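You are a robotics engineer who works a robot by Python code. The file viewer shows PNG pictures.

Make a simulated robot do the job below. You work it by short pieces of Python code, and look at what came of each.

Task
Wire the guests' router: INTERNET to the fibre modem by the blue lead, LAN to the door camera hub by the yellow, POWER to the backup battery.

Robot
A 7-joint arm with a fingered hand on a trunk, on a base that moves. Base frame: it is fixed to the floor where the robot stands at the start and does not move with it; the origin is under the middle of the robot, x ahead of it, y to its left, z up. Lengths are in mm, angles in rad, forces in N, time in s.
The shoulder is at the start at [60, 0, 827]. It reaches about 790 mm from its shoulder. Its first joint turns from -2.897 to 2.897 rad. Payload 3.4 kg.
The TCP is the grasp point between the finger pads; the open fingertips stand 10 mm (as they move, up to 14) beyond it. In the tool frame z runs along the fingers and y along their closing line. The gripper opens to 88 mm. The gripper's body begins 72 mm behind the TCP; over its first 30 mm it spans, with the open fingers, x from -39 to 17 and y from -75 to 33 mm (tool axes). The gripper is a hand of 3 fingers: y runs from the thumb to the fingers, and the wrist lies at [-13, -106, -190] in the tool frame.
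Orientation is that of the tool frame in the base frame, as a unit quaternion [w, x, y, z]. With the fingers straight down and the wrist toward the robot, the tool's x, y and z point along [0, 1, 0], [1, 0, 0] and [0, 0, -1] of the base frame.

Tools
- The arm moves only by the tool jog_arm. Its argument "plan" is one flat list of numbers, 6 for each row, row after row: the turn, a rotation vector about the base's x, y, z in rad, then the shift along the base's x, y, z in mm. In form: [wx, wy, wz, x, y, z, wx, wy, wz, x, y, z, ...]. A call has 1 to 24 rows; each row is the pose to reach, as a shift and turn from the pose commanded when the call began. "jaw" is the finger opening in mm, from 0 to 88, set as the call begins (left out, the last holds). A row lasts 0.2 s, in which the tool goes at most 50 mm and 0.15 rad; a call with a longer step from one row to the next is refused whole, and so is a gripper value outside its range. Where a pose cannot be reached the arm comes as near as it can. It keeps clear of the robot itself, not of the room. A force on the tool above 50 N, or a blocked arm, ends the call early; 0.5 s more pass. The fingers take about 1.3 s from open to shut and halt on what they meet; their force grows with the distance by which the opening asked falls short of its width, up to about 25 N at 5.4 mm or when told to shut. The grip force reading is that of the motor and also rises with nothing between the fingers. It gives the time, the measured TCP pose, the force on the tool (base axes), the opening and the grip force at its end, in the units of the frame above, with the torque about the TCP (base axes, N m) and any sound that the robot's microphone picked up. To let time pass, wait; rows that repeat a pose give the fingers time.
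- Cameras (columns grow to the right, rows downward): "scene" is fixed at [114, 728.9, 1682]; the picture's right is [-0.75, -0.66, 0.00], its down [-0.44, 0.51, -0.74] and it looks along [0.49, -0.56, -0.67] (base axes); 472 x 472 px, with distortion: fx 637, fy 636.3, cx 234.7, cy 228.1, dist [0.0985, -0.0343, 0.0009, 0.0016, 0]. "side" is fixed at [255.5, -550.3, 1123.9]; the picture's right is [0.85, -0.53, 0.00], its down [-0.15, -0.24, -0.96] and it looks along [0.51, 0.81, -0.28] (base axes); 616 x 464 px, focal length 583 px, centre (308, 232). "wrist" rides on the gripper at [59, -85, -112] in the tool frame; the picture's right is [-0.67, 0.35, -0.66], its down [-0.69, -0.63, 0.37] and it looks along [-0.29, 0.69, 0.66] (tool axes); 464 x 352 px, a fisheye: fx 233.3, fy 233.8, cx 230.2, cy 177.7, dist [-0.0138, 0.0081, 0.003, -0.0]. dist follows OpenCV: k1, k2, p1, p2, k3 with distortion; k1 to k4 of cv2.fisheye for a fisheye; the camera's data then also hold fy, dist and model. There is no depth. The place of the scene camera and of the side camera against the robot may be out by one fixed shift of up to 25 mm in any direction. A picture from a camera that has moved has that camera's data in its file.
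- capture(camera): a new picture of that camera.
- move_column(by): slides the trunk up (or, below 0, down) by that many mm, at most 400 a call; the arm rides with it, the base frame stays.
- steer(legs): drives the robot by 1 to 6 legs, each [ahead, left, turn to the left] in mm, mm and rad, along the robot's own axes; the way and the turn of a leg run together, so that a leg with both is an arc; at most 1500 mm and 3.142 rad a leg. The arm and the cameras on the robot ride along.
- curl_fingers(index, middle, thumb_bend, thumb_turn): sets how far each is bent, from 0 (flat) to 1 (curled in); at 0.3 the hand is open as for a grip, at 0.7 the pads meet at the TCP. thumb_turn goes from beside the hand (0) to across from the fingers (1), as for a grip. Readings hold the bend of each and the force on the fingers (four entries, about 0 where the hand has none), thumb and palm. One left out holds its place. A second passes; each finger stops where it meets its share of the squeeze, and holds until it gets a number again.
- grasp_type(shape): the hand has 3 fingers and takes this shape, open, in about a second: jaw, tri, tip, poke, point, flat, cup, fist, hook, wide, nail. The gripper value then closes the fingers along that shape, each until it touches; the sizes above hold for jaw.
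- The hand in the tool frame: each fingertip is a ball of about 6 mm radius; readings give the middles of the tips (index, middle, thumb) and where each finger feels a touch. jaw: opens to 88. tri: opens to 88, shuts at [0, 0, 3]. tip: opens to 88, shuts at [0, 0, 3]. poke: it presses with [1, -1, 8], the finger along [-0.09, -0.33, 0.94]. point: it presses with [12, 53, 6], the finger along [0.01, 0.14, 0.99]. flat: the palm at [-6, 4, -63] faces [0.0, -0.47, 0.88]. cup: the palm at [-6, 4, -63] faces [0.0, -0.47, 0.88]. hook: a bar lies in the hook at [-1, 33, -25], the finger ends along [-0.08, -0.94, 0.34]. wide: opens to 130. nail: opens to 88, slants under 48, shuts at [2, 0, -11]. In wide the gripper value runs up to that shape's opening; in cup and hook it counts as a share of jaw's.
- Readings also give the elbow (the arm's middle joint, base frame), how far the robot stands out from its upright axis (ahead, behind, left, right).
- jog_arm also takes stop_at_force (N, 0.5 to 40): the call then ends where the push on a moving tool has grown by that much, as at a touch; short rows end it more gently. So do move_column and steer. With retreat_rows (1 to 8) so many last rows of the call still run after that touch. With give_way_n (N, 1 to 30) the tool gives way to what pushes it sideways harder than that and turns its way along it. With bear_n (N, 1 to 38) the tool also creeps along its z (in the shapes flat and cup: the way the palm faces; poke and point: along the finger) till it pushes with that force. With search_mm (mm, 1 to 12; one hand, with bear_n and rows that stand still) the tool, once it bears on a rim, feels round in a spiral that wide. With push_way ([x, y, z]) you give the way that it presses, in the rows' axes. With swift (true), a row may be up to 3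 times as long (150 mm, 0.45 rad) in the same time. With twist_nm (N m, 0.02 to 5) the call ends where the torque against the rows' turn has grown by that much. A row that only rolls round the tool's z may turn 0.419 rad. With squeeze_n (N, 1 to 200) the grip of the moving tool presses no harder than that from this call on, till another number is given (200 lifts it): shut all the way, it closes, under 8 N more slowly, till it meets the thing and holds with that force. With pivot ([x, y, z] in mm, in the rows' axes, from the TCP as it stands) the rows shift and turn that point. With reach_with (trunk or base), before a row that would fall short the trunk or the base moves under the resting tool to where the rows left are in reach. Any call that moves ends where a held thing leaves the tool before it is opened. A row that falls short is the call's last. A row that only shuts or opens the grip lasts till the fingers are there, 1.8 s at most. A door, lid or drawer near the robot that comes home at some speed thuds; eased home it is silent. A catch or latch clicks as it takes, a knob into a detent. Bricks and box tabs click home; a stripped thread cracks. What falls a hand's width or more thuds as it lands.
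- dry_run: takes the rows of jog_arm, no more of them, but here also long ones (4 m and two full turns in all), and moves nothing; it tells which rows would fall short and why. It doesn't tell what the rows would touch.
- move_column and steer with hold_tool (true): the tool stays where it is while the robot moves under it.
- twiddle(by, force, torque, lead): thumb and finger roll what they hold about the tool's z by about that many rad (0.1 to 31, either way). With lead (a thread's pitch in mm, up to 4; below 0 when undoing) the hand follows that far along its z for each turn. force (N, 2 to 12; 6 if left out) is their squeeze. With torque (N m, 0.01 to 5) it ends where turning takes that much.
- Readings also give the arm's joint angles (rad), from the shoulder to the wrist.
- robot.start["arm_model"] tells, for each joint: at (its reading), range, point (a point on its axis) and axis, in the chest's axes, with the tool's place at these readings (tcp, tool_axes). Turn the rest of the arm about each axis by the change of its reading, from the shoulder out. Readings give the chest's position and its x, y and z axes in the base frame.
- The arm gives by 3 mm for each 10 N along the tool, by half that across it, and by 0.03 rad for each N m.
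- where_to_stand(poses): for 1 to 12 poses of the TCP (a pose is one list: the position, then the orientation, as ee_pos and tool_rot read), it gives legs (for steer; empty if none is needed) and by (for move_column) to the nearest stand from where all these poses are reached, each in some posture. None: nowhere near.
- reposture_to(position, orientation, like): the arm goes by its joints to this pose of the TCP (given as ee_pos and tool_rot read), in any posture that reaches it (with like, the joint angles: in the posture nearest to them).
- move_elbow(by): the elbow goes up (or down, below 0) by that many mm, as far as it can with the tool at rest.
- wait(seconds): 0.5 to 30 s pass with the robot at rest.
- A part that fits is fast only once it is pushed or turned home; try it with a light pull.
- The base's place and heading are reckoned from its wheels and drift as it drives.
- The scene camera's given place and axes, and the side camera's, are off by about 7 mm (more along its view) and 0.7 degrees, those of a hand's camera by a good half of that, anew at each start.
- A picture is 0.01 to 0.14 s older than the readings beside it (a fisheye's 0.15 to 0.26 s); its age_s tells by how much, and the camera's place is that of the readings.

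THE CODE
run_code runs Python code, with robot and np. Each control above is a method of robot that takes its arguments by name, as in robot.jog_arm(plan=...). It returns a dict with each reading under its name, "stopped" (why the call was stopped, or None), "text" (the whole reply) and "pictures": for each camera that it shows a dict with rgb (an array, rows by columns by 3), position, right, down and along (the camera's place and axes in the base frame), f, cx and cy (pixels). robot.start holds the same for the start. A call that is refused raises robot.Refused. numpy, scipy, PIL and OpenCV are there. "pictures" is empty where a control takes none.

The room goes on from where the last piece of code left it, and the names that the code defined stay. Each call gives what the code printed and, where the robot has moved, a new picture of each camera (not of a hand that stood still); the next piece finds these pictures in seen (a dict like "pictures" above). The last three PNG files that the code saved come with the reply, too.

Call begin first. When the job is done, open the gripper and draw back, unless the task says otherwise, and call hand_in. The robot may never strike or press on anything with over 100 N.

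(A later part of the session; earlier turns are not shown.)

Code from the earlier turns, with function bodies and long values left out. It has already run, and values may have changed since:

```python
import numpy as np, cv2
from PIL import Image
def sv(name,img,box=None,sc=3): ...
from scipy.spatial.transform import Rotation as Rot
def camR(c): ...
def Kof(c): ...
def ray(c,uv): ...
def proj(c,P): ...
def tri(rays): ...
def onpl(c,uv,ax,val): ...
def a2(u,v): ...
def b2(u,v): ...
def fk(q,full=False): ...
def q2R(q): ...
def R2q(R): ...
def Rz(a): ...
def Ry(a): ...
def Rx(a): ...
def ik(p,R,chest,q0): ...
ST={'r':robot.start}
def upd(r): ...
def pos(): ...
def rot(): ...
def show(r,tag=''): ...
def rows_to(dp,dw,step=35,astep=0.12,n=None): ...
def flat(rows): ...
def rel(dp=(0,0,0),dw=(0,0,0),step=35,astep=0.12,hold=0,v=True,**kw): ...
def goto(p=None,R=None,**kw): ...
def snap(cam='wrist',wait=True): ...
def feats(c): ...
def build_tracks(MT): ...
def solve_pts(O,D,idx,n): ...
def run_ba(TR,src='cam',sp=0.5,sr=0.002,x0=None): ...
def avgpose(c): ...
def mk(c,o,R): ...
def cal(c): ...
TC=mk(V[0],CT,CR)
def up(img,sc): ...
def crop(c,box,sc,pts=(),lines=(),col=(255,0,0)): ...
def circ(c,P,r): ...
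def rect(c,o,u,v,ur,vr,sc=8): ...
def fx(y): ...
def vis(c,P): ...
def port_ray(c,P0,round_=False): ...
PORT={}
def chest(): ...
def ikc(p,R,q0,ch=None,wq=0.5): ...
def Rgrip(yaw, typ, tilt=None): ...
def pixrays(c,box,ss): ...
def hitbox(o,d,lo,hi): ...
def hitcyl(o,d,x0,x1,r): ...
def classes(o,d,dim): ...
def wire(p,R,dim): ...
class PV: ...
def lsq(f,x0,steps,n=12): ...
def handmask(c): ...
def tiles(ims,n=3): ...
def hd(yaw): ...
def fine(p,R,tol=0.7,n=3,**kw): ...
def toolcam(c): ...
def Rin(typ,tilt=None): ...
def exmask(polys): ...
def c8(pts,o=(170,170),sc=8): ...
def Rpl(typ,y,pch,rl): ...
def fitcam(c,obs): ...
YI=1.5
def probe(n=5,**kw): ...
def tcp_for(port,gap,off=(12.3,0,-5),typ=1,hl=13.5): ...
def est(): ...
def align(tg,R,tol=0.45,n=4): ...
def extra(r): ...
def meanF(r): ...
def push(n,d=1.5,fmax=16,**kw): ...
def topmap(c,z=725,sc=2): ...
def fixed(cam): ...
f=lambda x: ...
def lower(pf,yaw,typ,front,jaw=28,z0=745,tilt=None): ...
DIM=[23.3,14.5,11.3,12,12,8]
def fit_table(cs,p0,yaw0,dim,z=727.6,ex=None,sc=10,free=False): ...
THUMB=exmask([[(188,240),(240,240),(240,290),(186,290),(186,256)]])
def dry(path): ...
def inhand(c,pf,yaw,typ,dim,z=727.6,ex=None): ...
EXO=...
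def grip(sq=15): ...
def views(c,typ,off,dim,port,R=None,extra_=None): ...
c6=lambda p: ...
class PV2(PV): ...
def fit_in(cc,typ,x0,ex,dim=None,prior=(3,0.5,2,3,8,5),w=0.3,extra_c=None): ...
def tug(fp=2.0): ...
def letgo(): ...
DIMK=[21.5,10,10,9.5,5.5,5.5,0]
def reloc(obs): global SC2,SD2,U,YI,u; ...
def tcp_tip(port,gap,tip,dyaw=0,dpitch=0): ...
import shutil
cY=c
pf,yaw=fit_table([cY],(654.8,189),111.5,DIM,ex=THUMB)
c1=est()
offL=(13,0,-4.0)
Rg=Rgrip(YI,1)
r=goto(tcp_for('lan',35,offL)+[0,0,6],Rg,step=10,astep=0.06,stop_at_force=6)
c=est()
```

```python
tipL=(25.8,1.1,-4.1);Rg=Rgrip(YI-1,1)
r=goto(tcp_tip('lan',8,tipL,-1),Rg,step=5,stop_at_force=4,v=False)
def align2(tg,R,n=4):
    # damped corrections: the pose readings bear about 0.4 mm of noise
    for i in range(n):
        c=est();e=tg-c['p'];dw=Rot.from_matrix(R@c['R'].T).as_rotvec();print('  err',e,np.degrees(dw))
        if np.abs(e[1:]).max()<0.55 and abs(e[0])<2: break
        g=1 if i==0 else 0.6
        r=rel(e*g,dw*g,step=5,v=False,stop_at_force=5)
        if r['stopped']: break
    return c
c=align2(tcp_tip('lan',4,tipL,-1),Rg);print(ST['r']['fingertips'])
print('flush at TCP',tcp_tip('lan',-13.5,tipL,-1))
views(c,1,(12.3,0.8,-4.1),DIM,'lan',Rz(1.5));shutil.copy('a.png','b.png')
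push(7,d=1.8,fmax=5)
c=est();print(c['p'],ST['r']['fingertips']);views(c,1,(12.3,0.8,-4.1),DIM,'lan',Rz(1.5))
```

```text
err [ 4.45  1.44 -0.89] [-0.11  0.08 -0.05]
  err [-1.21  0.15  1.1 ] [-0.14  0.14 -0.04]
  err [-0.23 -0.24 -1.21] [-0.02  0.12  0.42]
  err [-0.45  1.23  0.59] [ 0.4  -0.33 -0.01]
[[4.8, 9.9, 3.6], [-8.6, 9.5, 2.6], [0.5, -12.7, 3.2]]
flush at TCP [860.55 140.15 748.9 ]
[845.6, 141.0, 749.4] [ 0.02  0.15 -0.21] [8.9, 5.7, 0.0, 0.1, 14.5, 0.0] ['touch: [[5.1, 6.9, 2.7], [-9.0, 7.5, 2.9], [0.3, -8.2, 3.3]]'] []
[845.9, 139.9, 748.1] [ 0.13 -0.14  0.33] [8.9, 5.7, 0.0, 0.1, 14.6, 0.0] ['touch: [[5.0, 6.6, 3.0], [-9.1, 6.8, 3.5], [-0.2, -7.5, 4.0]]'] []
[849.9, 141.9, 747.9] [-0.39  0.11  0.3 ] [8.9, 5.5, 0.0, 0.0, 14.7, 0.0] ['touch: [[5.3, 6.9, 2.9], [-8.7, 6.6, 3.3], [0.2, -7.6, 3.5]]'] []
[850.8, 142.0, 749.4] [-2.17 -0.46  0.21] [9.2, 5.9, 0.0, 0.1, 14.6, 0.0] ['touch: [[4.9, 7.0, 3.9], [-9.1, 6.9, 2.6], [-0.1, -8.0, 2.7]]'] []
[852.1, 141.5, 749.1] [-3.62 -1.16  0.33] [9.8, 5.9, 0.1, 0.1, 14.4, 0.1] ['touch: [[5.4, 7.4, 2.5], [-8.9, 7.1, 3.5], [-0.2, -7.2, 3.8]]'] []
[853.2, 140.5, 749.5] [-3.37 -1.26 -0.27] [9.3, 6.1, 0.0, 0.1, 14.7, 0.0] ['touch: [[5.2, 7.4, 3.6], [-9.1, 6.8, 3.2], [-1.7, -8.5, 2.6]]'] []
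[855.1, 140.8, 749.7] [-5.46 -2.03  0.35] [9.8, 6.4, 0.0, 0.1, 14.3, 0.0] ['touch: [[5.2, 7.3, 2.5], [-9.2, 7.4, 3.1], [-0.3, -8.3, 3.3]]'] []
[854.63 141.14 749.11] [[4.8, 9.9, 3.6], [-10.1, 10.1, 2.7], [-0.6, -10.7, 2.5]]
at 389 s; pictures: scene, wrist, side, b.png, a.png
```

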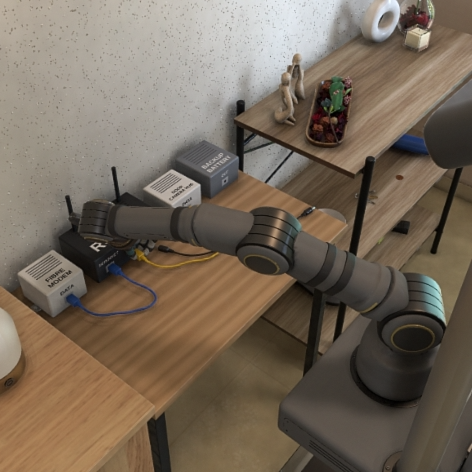

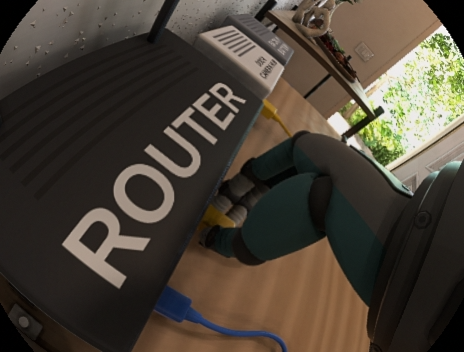

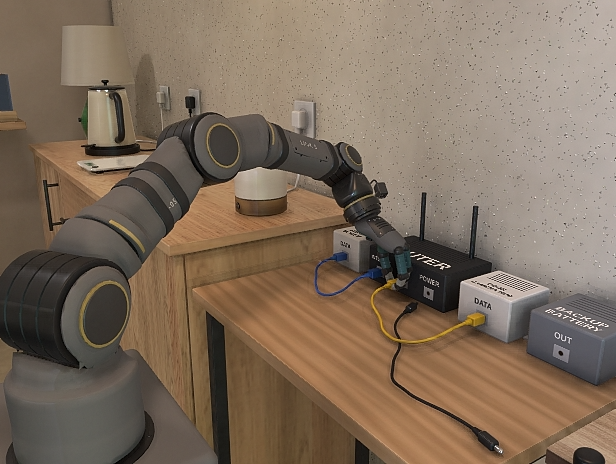

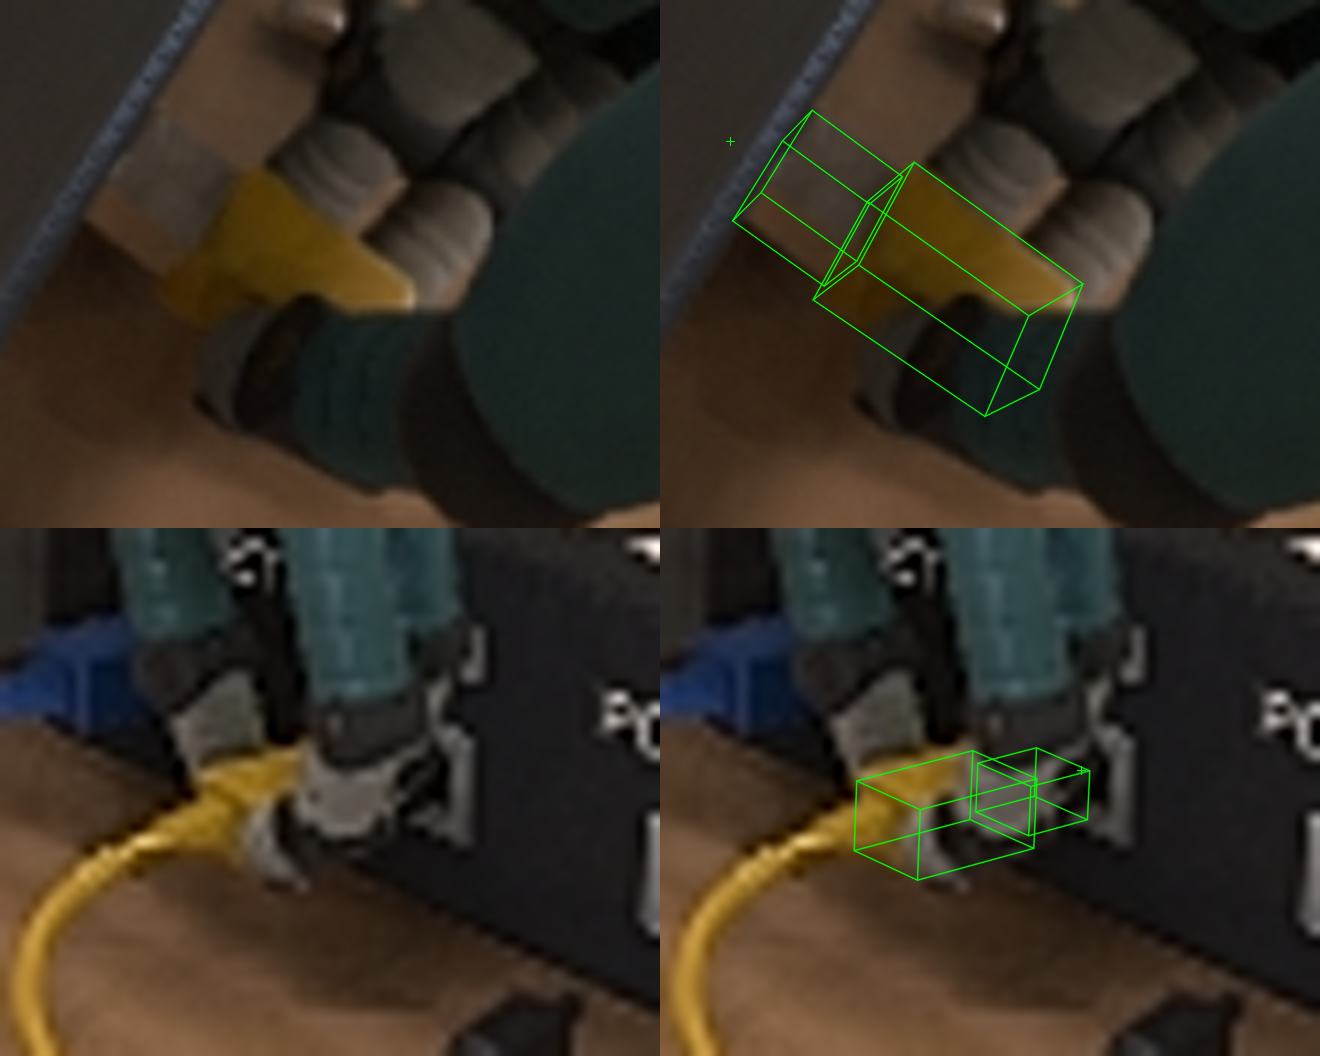

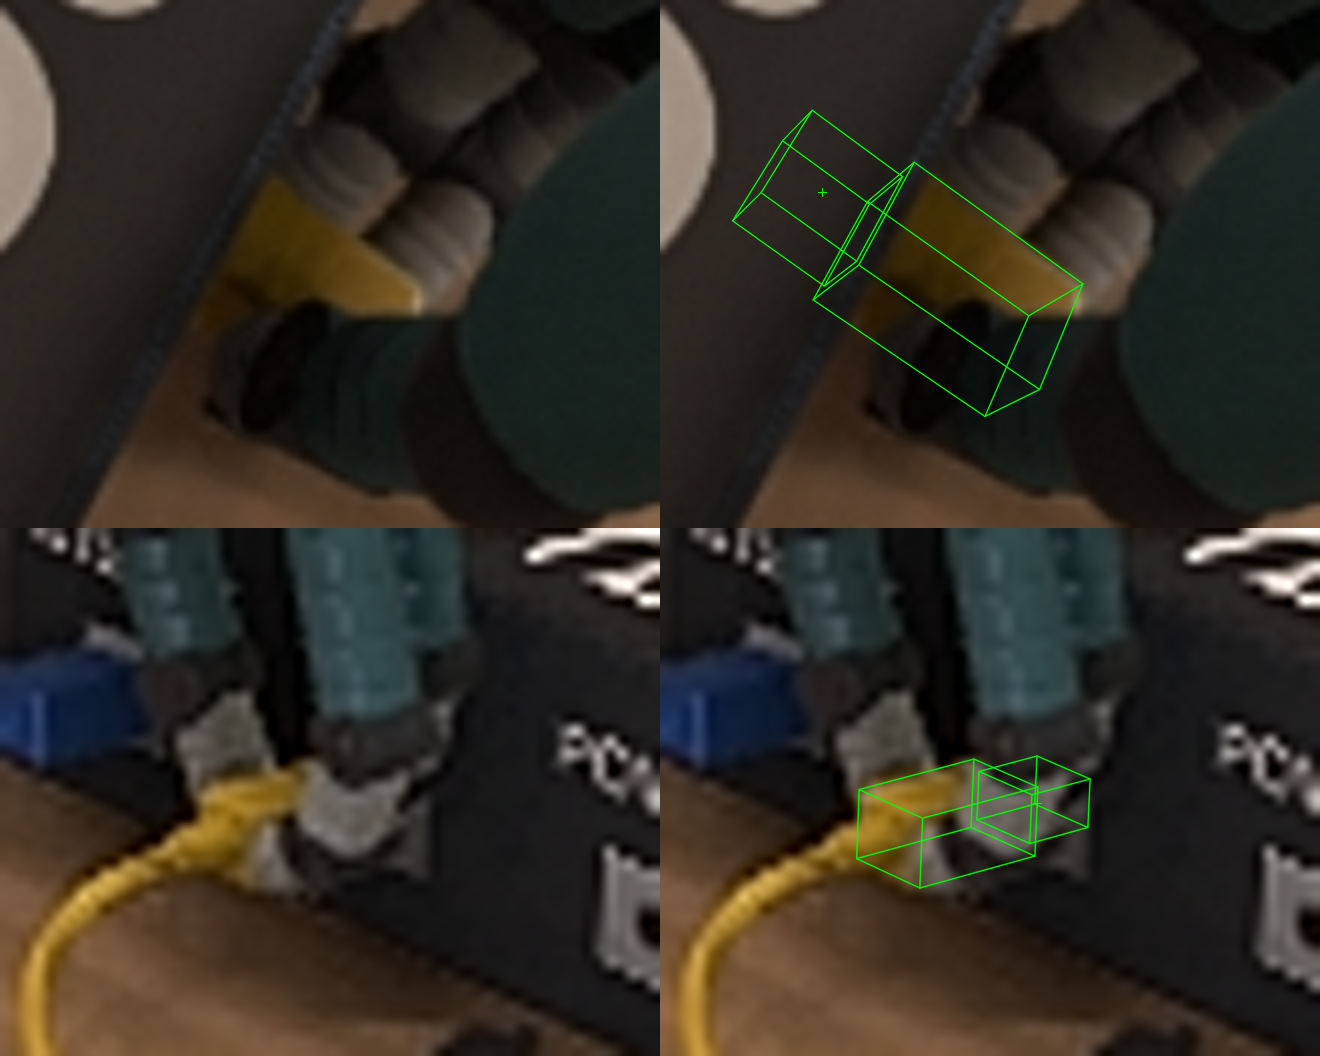

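```python
r=rel((0,-0.7,0),v=False)
push(12,d=1.5,fmax=20)
c=est();print(c['p'],ST['r']['fingertips'])
```

```text
[855.6, 140.8, 750.0] [-6.18 -0.79  0.05] [9.9, 6.1, 0.0, 0.0, 15.4, 0.0] ['touch: [[4.7, 6.6, 3.1], [-9.4, 7.4, 3.2], [-0.9, -7.8, 2.6]]'] []
[855.7, 140.9, 749.4] [-8.73 -2.12  0.12] [10.8, 6.3, 0.0, 0.0, 15.1, 0.0] ['touch: [[5.3, 7.4, 3.2], [-9.6, 7.0, 3.4], [-1.8, -7.0, 2.4]]'] []
[858.6, 141.2, 749.0] [-9.97 -2.74 -0.22] [10.6, 5.9, 0.0, 0.0, 14.8, 0.0] ['touch: [[4.6, 7.3, 3.1], [-10.8, 7.4, 3.4], [-0.7, -6.8, 2.1]]'] []
[857.8, 141.0, 749.9] [-11.86  -0.67  -0.14] [10.5, 5.7, 0.1, 0.0, 15.5, 0.1] ['touch: [[4.2, 7.9, 3.3], [-9.6, 7.6, 3.3], [-1.0, -7.5, 2.2]]'] []
[861.2, 140.8, 748.6] [-9.12 -0.91  0.45] [10.7, 5.7, 0.1, 0.1, 15.4, 0.0] ['touch: [[3.8, 7.2, 2.6], [-10.4, 8.4, 2.6], [-1.2, -7.0, 1.9]]'] []
[862.6, 140.6, 749.7] [-9.62 -1.32  0.19] [10.7, 5.6, 0.0, 0.0, 15.1, 0.1] ['touch: [[3.7, 7.6, 3.2], [-10.1, 8.1, 3.1], [-1.1, -7.4, 1.9]]'] ['heard: snap']
[862.15 140.33 749.7 ] [[3.7, 11.2, 3.0], [-10.1, 10.1, 2.7], [-1.2, -11.1, 2.1]]
at 397 s; pictures: scene, wrist, side
```

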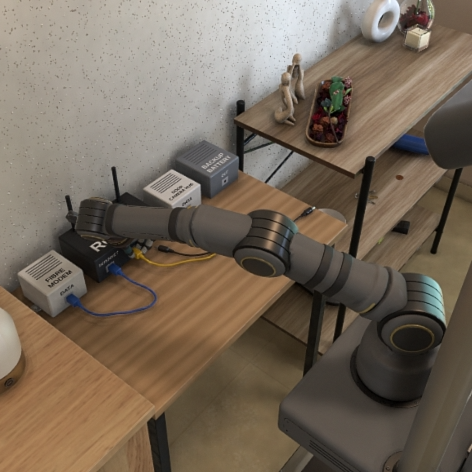

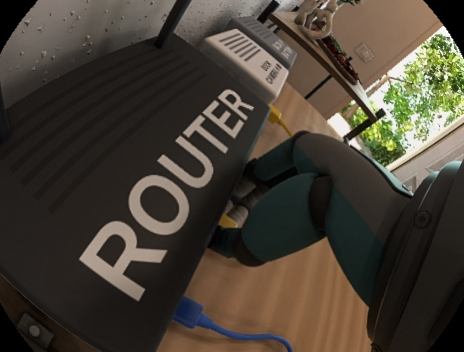

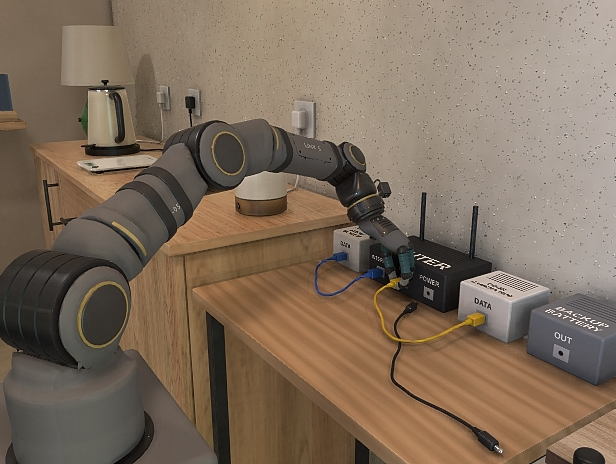

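```python
push(1,d=1.2);tug();letgo()
r=goto((800,75,800),Rgrip(65,1),step=20);cK0=est()
uu=proj(cK0,PORT['lan']).astype(int);b=(uu[0]-85,uu[1]-40,uu[0]+75,uu[1]+80)
Image.fromarray(tiles([crop(cK0,b,5),crop(cK0,b,5,[PORT['pow']],wire(PORT['lan'],Rz(YI),DIM)+wire(PORT['inet'],Rz(YI),DIM),(0,255,0))],2)).save('c.png')
r=goto((832,66,780),Rgrip(25,1),step=20,jaw=26);cK=est()
pf,yaw=fit_table([cK0,cK],(850,85),24,DIMK,z=727,ex=THUMB)
Image.fromarray(topmap(fixed('side'))).save('b.png')
```

```text
[862.9, 140.4, 749.7] [-12.36  -0.65   0.13] [10.2, 5.4, 0.0, 0.1, 15.3, 0.1] ['touch: [[3.7, 7.7, 3.1], [-10.2, 8.6, 3.0], [-1.1, -8.4, 2.2]]'] []
tug [862.6, 140.3, 749.6] [-9.35 -0.48  0.38] []
tug [862.4, 140.3, 749.6] [-8.66  0.    0.28] []
tug [862.1, 141.5, 748.0] [-2.79  0.85 -0.33] []
tug [862.0, 141.5, 748.0] [-2.86  0.66  0.09] []
tug [860.1, 140.7, 748.6] [-1.37 -0.15  0.67] []
tug [859.6, 140.8, 748.9] [ 2.05 -0.3   2.91] []
[0.0, 0.0, 0.0, 0.1, 0.0, 0.0] [0.49 0.02 0.48]
 t 411.0 p [844.7, 141.5, 792.4] F [-0.5, -0.9, -0.2] M [-0.01, 0.01, 0.02] w 27.4 gf 0.1 q [-0.6   0.87 -0.35  0.98 -0.39  1.44  2.06]  
    joints allow a turn about the tool's z of: [0.349, -3.665]
 t 413.5 p [799.7, 74.8, 800.1] F [0.1, 0.3, 0.4] M [0.02, -0.02, 0.0] w 27.4 gf 0.0 q [-0.36  0.21 -0.23  1.92 -0.46  0.44  1.02]  
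    joints allow a turn about the tool's z of: [2.094, -0.175]
 t 415.7 p [832.0, 65.1, 778.5] F [-0.6, -0.6, -0.3] M [-0.02, 0.0, -0.02] w 24.9 gf 0.1 q [-0.57  0.53 -0.4   1.59 -0.56  0.87  1.78]  
    joints allow a turn about the tool's z of: [1.222, -1.047]
plug [850.27  87.23 727.  ] 20.577887907200015 19.301209687622265
at 416 s; pictures: scene, wrist, side, c.png, a.png, b.png
```

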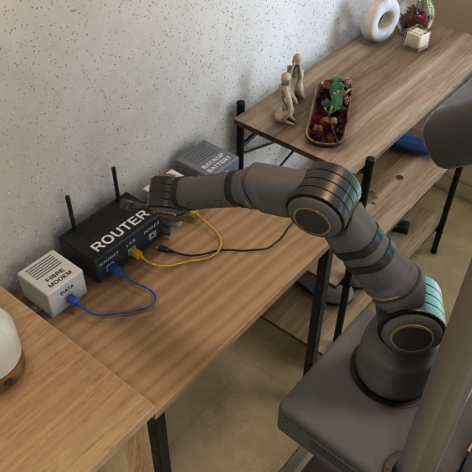

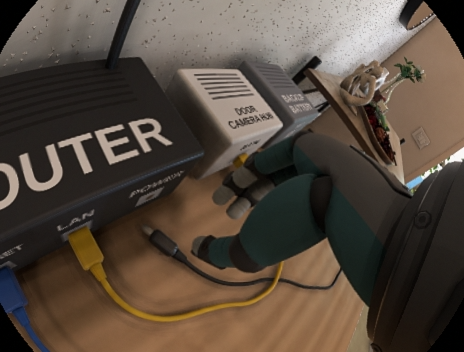

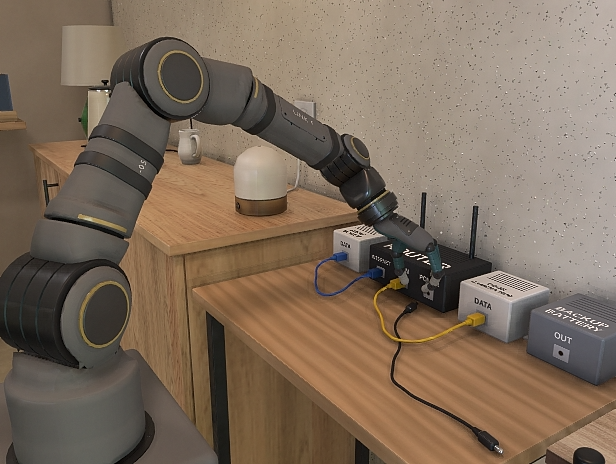

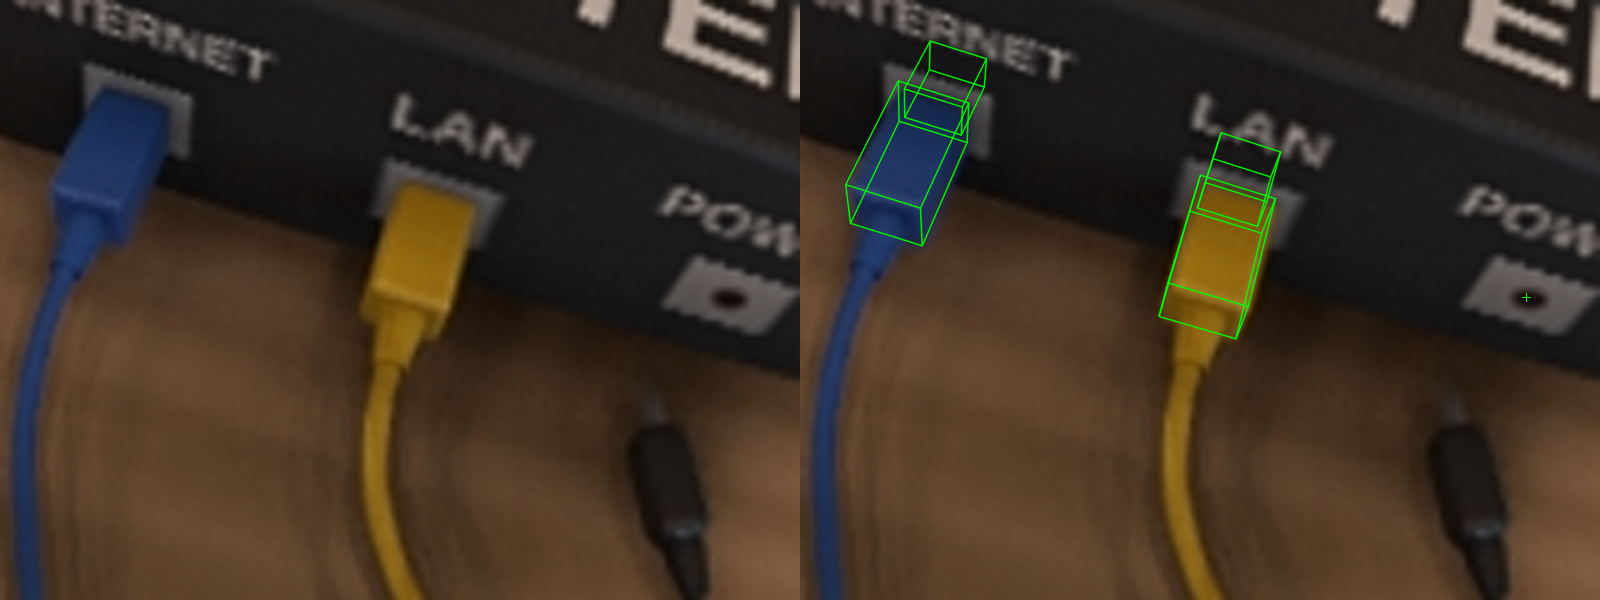

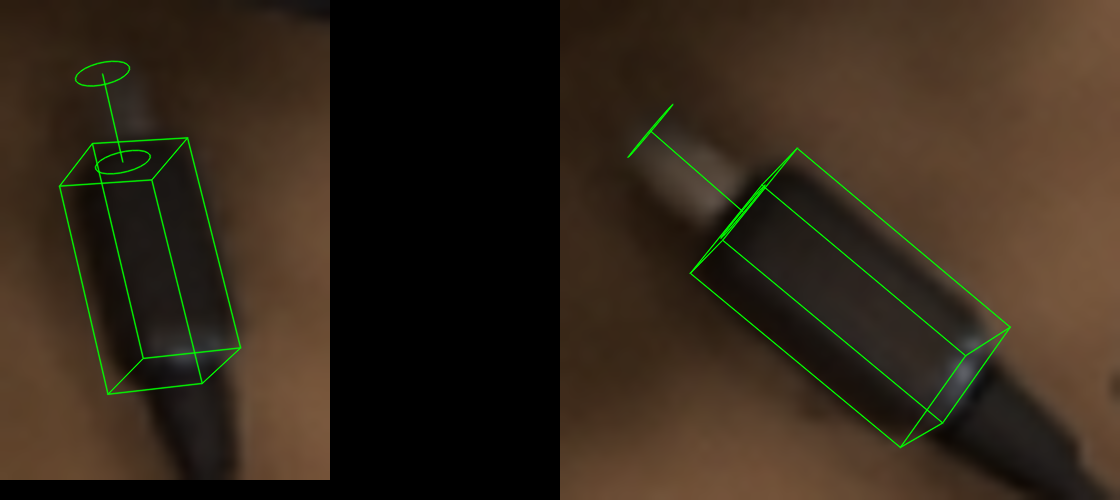

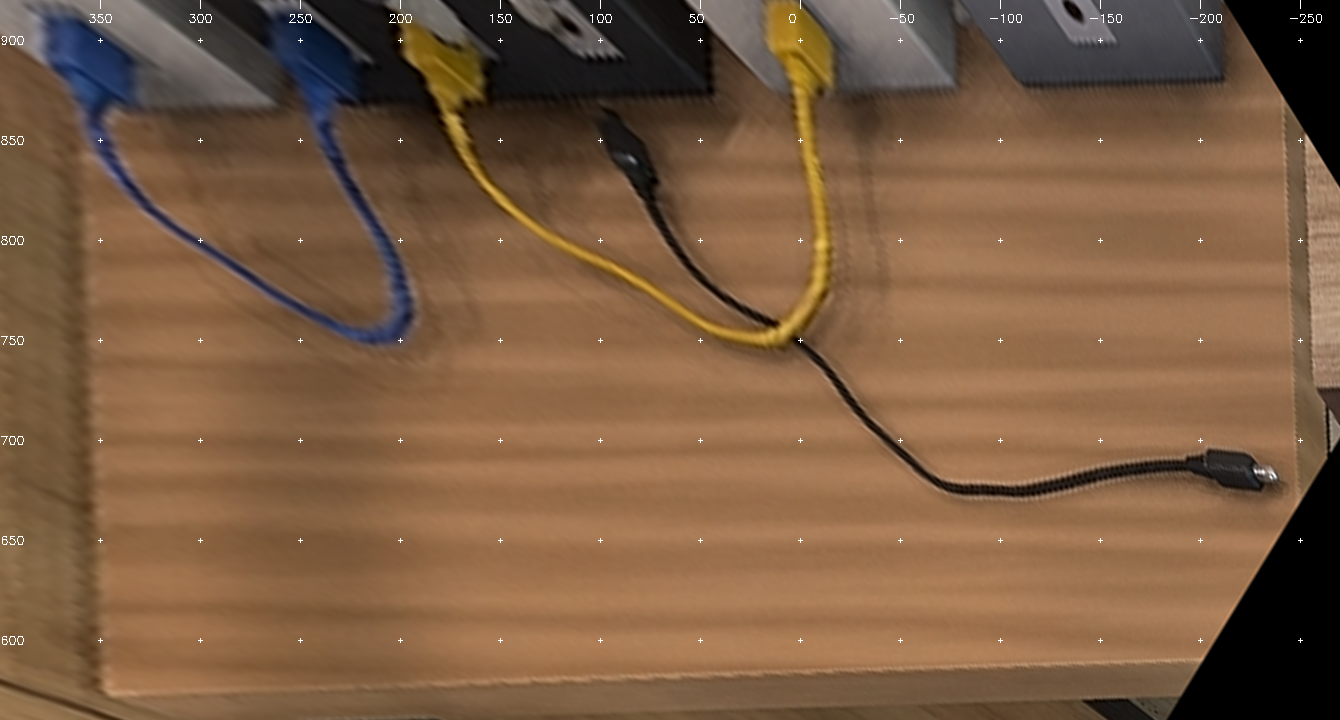

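```python
pf=np.array([850.2,86.6,727]);yaw=21
c=lower(pf,yaw,1,12.0,jaw=24)
p,y,o=inhand(c,pf,yaw,1,DIMK,z=727,ex=EXO)
```

```text
above [839.19  82.44 743.61] [839.   82.3 745. ]
 t 422.5 p [839.4, 82.9, 730.5] F [-0.6, 0.5, 0.7] M [-0.02, -0.02, 0.02] w 23.0 gf 0.1 q [-0.59  0.68 -0.39  1.52 -0.53  0.87  1.9 ]  
    touch: [-, [-13.9, 16.0, 10.2], -] | joints allow a turn about the tool's z of: [1.222, -1.222]
[0.0, 0.9, 0.0, 0.1, 0.1, 0.0]
[838.83  83.02 730.87] [0.52 0.15 0.81]
plug [851.24  88.37 727.  ] 19.678377234652345 38.546365669577604
offset in grip frame [13.5   0.54 -3.87] yaw diff -1.4106099648663921
at 423 s; pictures: scene, wrist, side, a.png
```

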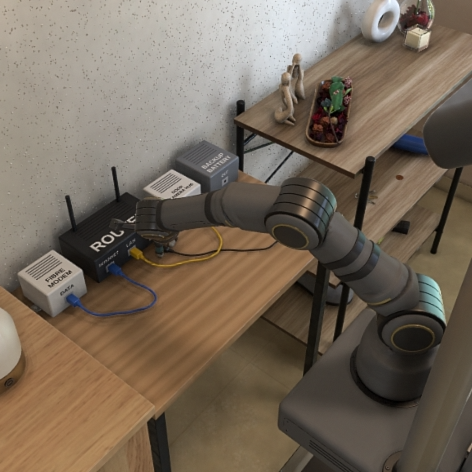

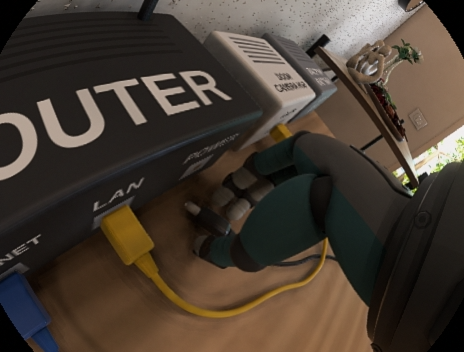

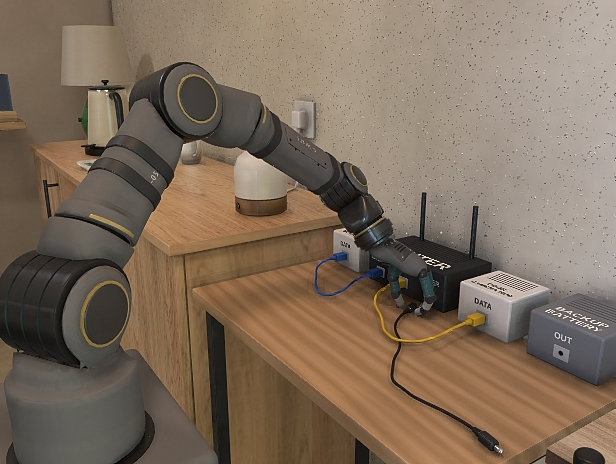

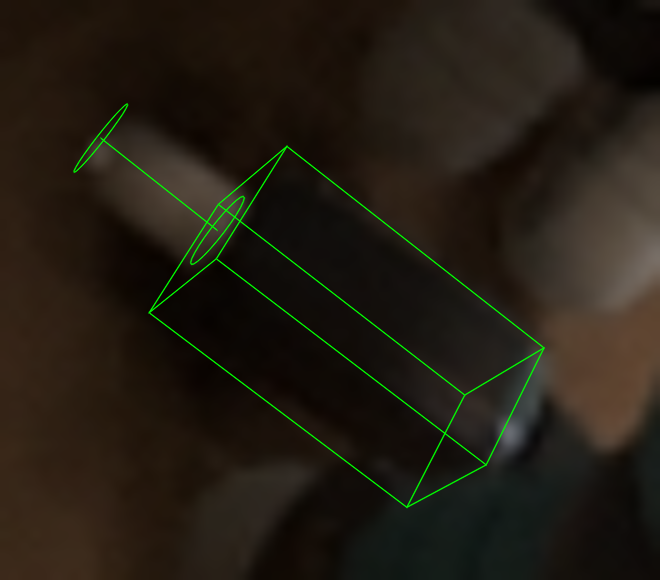

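```python
rel(0.9*hd(yaw+90)+[0,0,0.4],v=False);grip(18)
c1=est()
r=rel((-2,0,12),step=4,v=False)
offK=(12.3,0,-4.1);Rg=Rgrip(YI,1)
r=goto(tcp_tip('pow',16,(21.8,0,-4.1)),Rg,step=5,astep=0.05,stop_at_force=5);print(r['finger forces'],r['fingertips'])
c=est();print(c['p'],ST['r']['fingertips']);views(c,1,offK,DIMK,'pow')
def bright(cc,g=1.8): d=dict(cc);d['rgb']=np.clip(255*(np.asarray(cc['rgb'])/255.)**(1/g),0,255).astype(np.uint8);return d
Image.fromarray(tiles([crop(bright(toolcam(cc)),(175,185,245,245),10,[],wire(Rin(1)@np.array(offK),Rin(1),DIMK)*k,(0,255,0)) for k in (0,1) for cc in (c1,c)],2)).save('b.png')
```

```text
t 426.9 p [841.1, 83.7, 732.1] F [-0.1, -0.8, 0.5] M [0.02, 0.05, 0.01] w 6.5 gf 18.4 q [-0.59  0.68 -0.39  1.52 -0.53  0.87  1.9 ]  
    mean force: [0.11, -0.18, 0.26] | touch: [[3.5, 5.3, 2.7], [-10.4, 4.9, 3.3], [-0.6, -7.2, 1.7]] | joints allow a turn about the tool's z of: [1.222, -1.222]
[11.1, 5.1, 0.0, 0.0, 16.2, 0.0] [[3.8, 8.1, 3.2], [-9.4, 9.4, 3.5], [-0.2, -11.6, 2.0]]
 t 430.6 p [835.1, 79.1, 748.2] F [-0.4, -0.1, 0.7] M [0.01, 0.0, 0.01] w 5.5 gf 18.3 q [-0.59  0.78 -0.42  1.31 -0.41  1.18  2.06]  
    touch: [[4.0, 5.2, 3.5], [-10.0, 5.9, 2.9], [-1.1, -6.7, 2.7]] | joints allow a turn about the tool's z of: [0.873, -1.571]
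[11.1, 5.6, 0.0, 0.0, 16.6, 0.0] [[3.8, 8.1, 3.2], [-9.4, 9.4, 3.5], [-0.6, -9.8, 2.1]]
[834.97  79.44 748.34] [[3.8, 8.1, 3.2], [-9.4, 9.4, 3.5], [-0.6, -9.8, 2.1]]
at 431 s; pictures: scene, wrist, side, a.png, b.png
```

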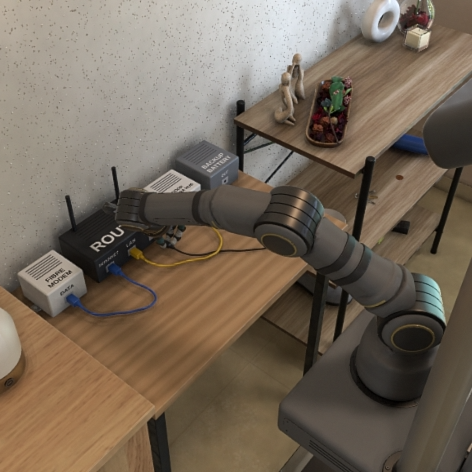

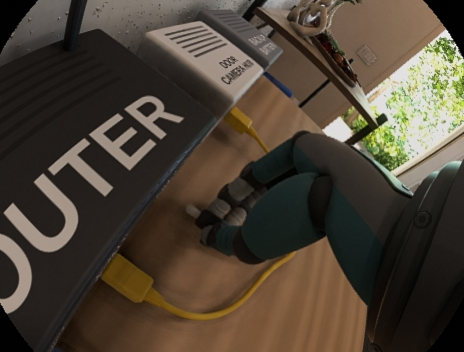

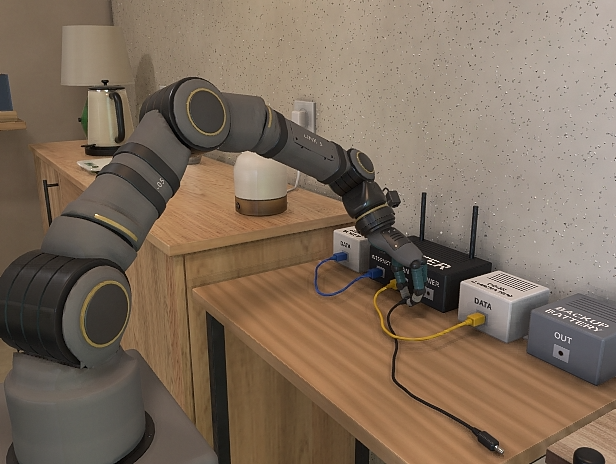

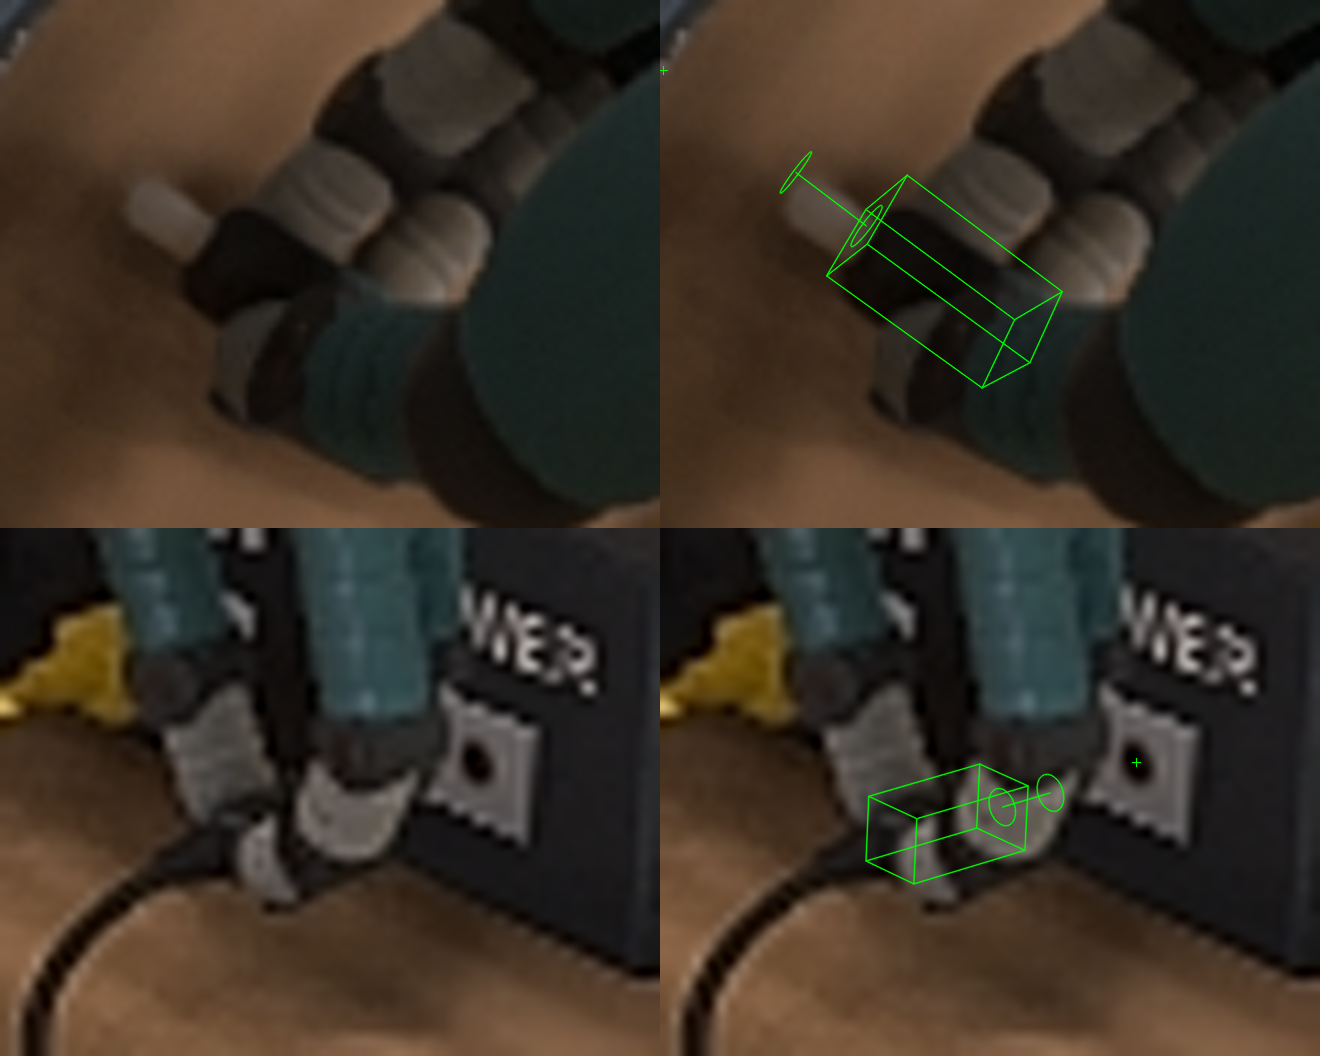

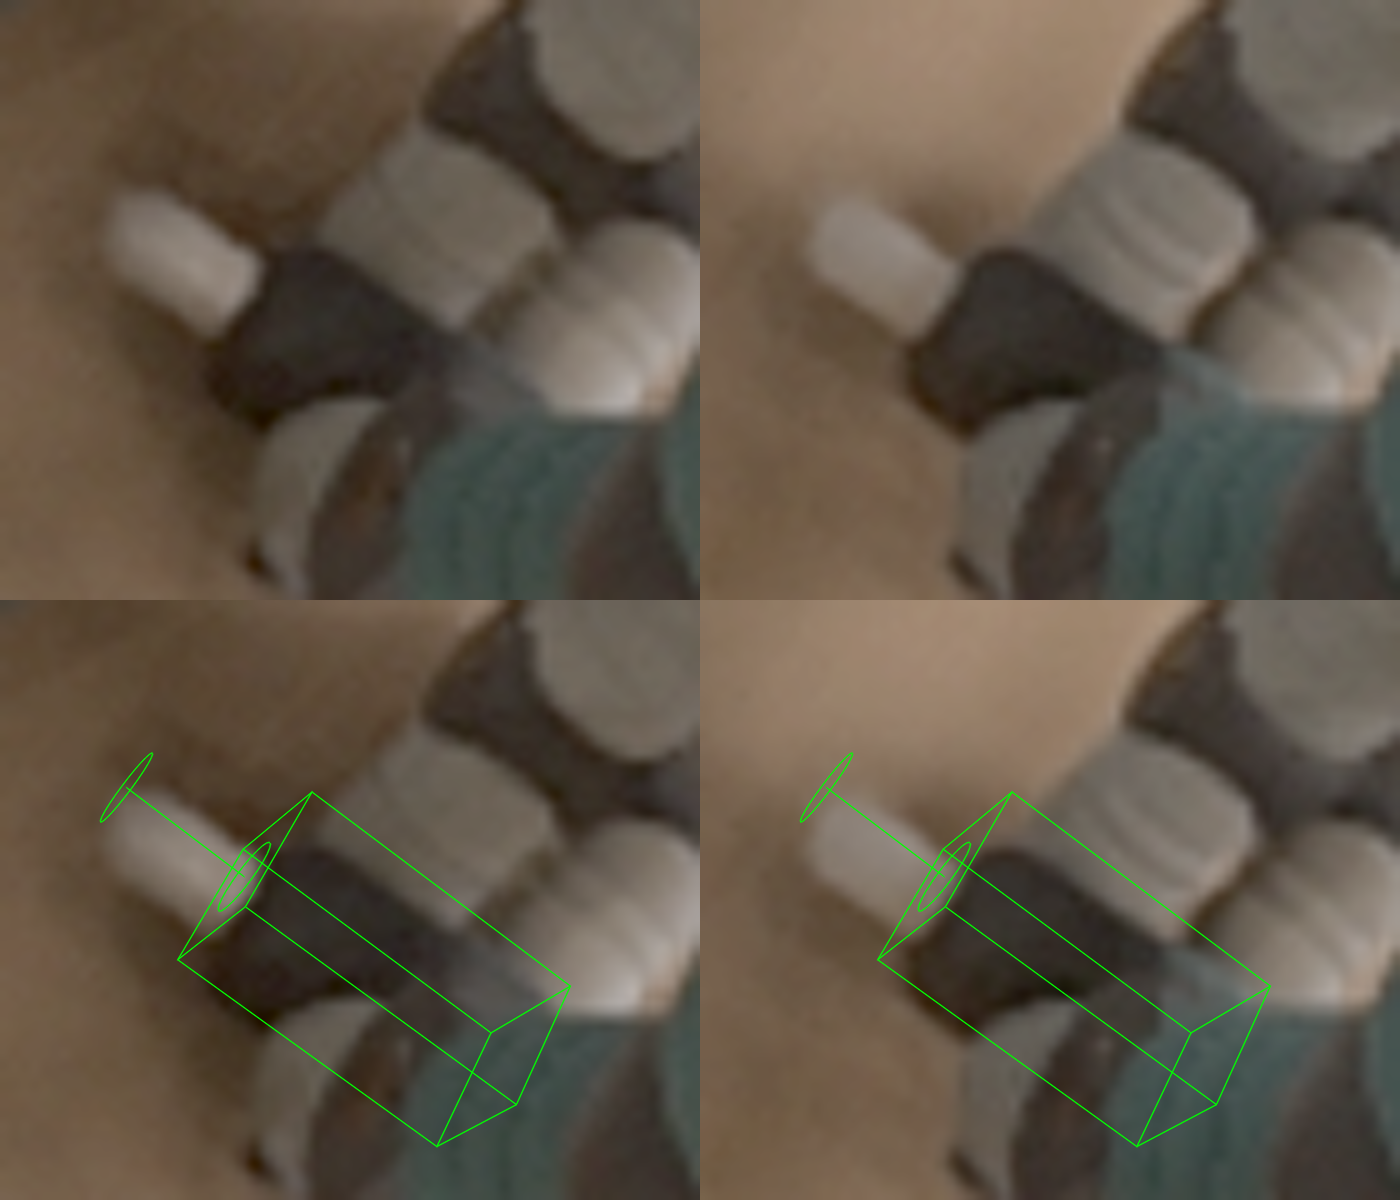

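```python
def gripray(uv,typ):
    o,d=ray(TC,uv);G=Rin(typ);o=G.T@o;d=G.T@d
    return [o+d*(z-o[2])/d[2] for z in (-3.5,-4.5,-5.5,-6.5)]
print(np.array(gripray((187.35,207.15),1)));print(np.array(gripray((198.55,215.05),1)))
```

```text
[[20.42  2.64 -3.5 ]
 [20.29  2.   -4.5 ]
 [20.15  1.36 -5.5 ]
 [20.01  0.72 -6.5 ]]
[[11.69  2.32 -3.5 ]
 [11.48  1.68 -4.5 ]
 [11.27  1.04 -5.5 ]
 [11.06  0.4  -6.5 ]]
at 431 s; pictures: none, as the robot has not moved
```

```python
tipK=(20.2,1.5,-5.2);Rg=Rgrip(YI-1,1)
r=goto(tcp_tip('pow',7,tipK,-1),Rg,step=5,stop_at_force=4,v=False)
c=align2(tcp_tip('pow',3,tipK,-1),Rg);print(ST['r']['fingertips'])
print('touch at',tcp_tip('pow',0,tipK,-1),'flush at TCP',tcp_tip('pow',-9,tipK,-1))
views(c,1,(11.3,1.2,-5.2),DIMK,'pow',Rz(2));shutil.copy('a.png','b.png')
push(7,d=1.4,fmax=4)
c=est();print(c['p'],ST['r']['fingertips']);views(c,1,(11.3,1.2,-5.2),DIMK,'pow',Rz(2))
```

```text
err [ 5.15 -0.21 -0.07] [-0.36  0.09  0.3 ]
  err [-0.7   0.56  0.65] [-0.4   0.17  0.22]
  err [-0.17  0.13 -0.33] [ 0.14 -0.17  0.17]
[[3.8, 8.1, 3.2], [-9.4, 9.4, 3.5], [-0.6, -9.8, 2.1]]
touch at [854.19  79.5  750.03] flush at TCP [863.19  79.77 750.03]
[852.6, 77.8, 751.0] [-0.07 -0.21 -0.12] [10.8, 5.9, 0.0, 0.0, 16.4, 0.0] ['touch: [[4.2, 4.1, 3.3], [-9.8, 6.3, 3.5], [-1.1, -7.0, 3.6]]'] []
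[854.0, 79.0, 749.8] [-1.9  -1.21 -0.28] [11.3, 6.8, 0.0, 0.1, 17.3, 0.0] ['touch: [[6.1, 5.7, 3.1], [-9.9, 5.5, 3.0], [-1.5, -7.7, 1.9]]'] []
[854.5, 79.0, 750.1] [-3.7  -1.7  -0.54] [11.4, 6.8, 0.0, 0.0, 17.0, 0.0] ['touch: [[4.8, 5.0, 2.9], [-9.7, 5.4, 3.2], [-1.3, -6.1, 1.9]]'] []
[854.67  79.11 749.93] [[7.5, 8.2, 3.5], [-10.4, 9.6, 3.4], [-0.6, -9.8, 2.1]]
at 440 s; pictures: scene, wrist, side, b.png, a.png
```

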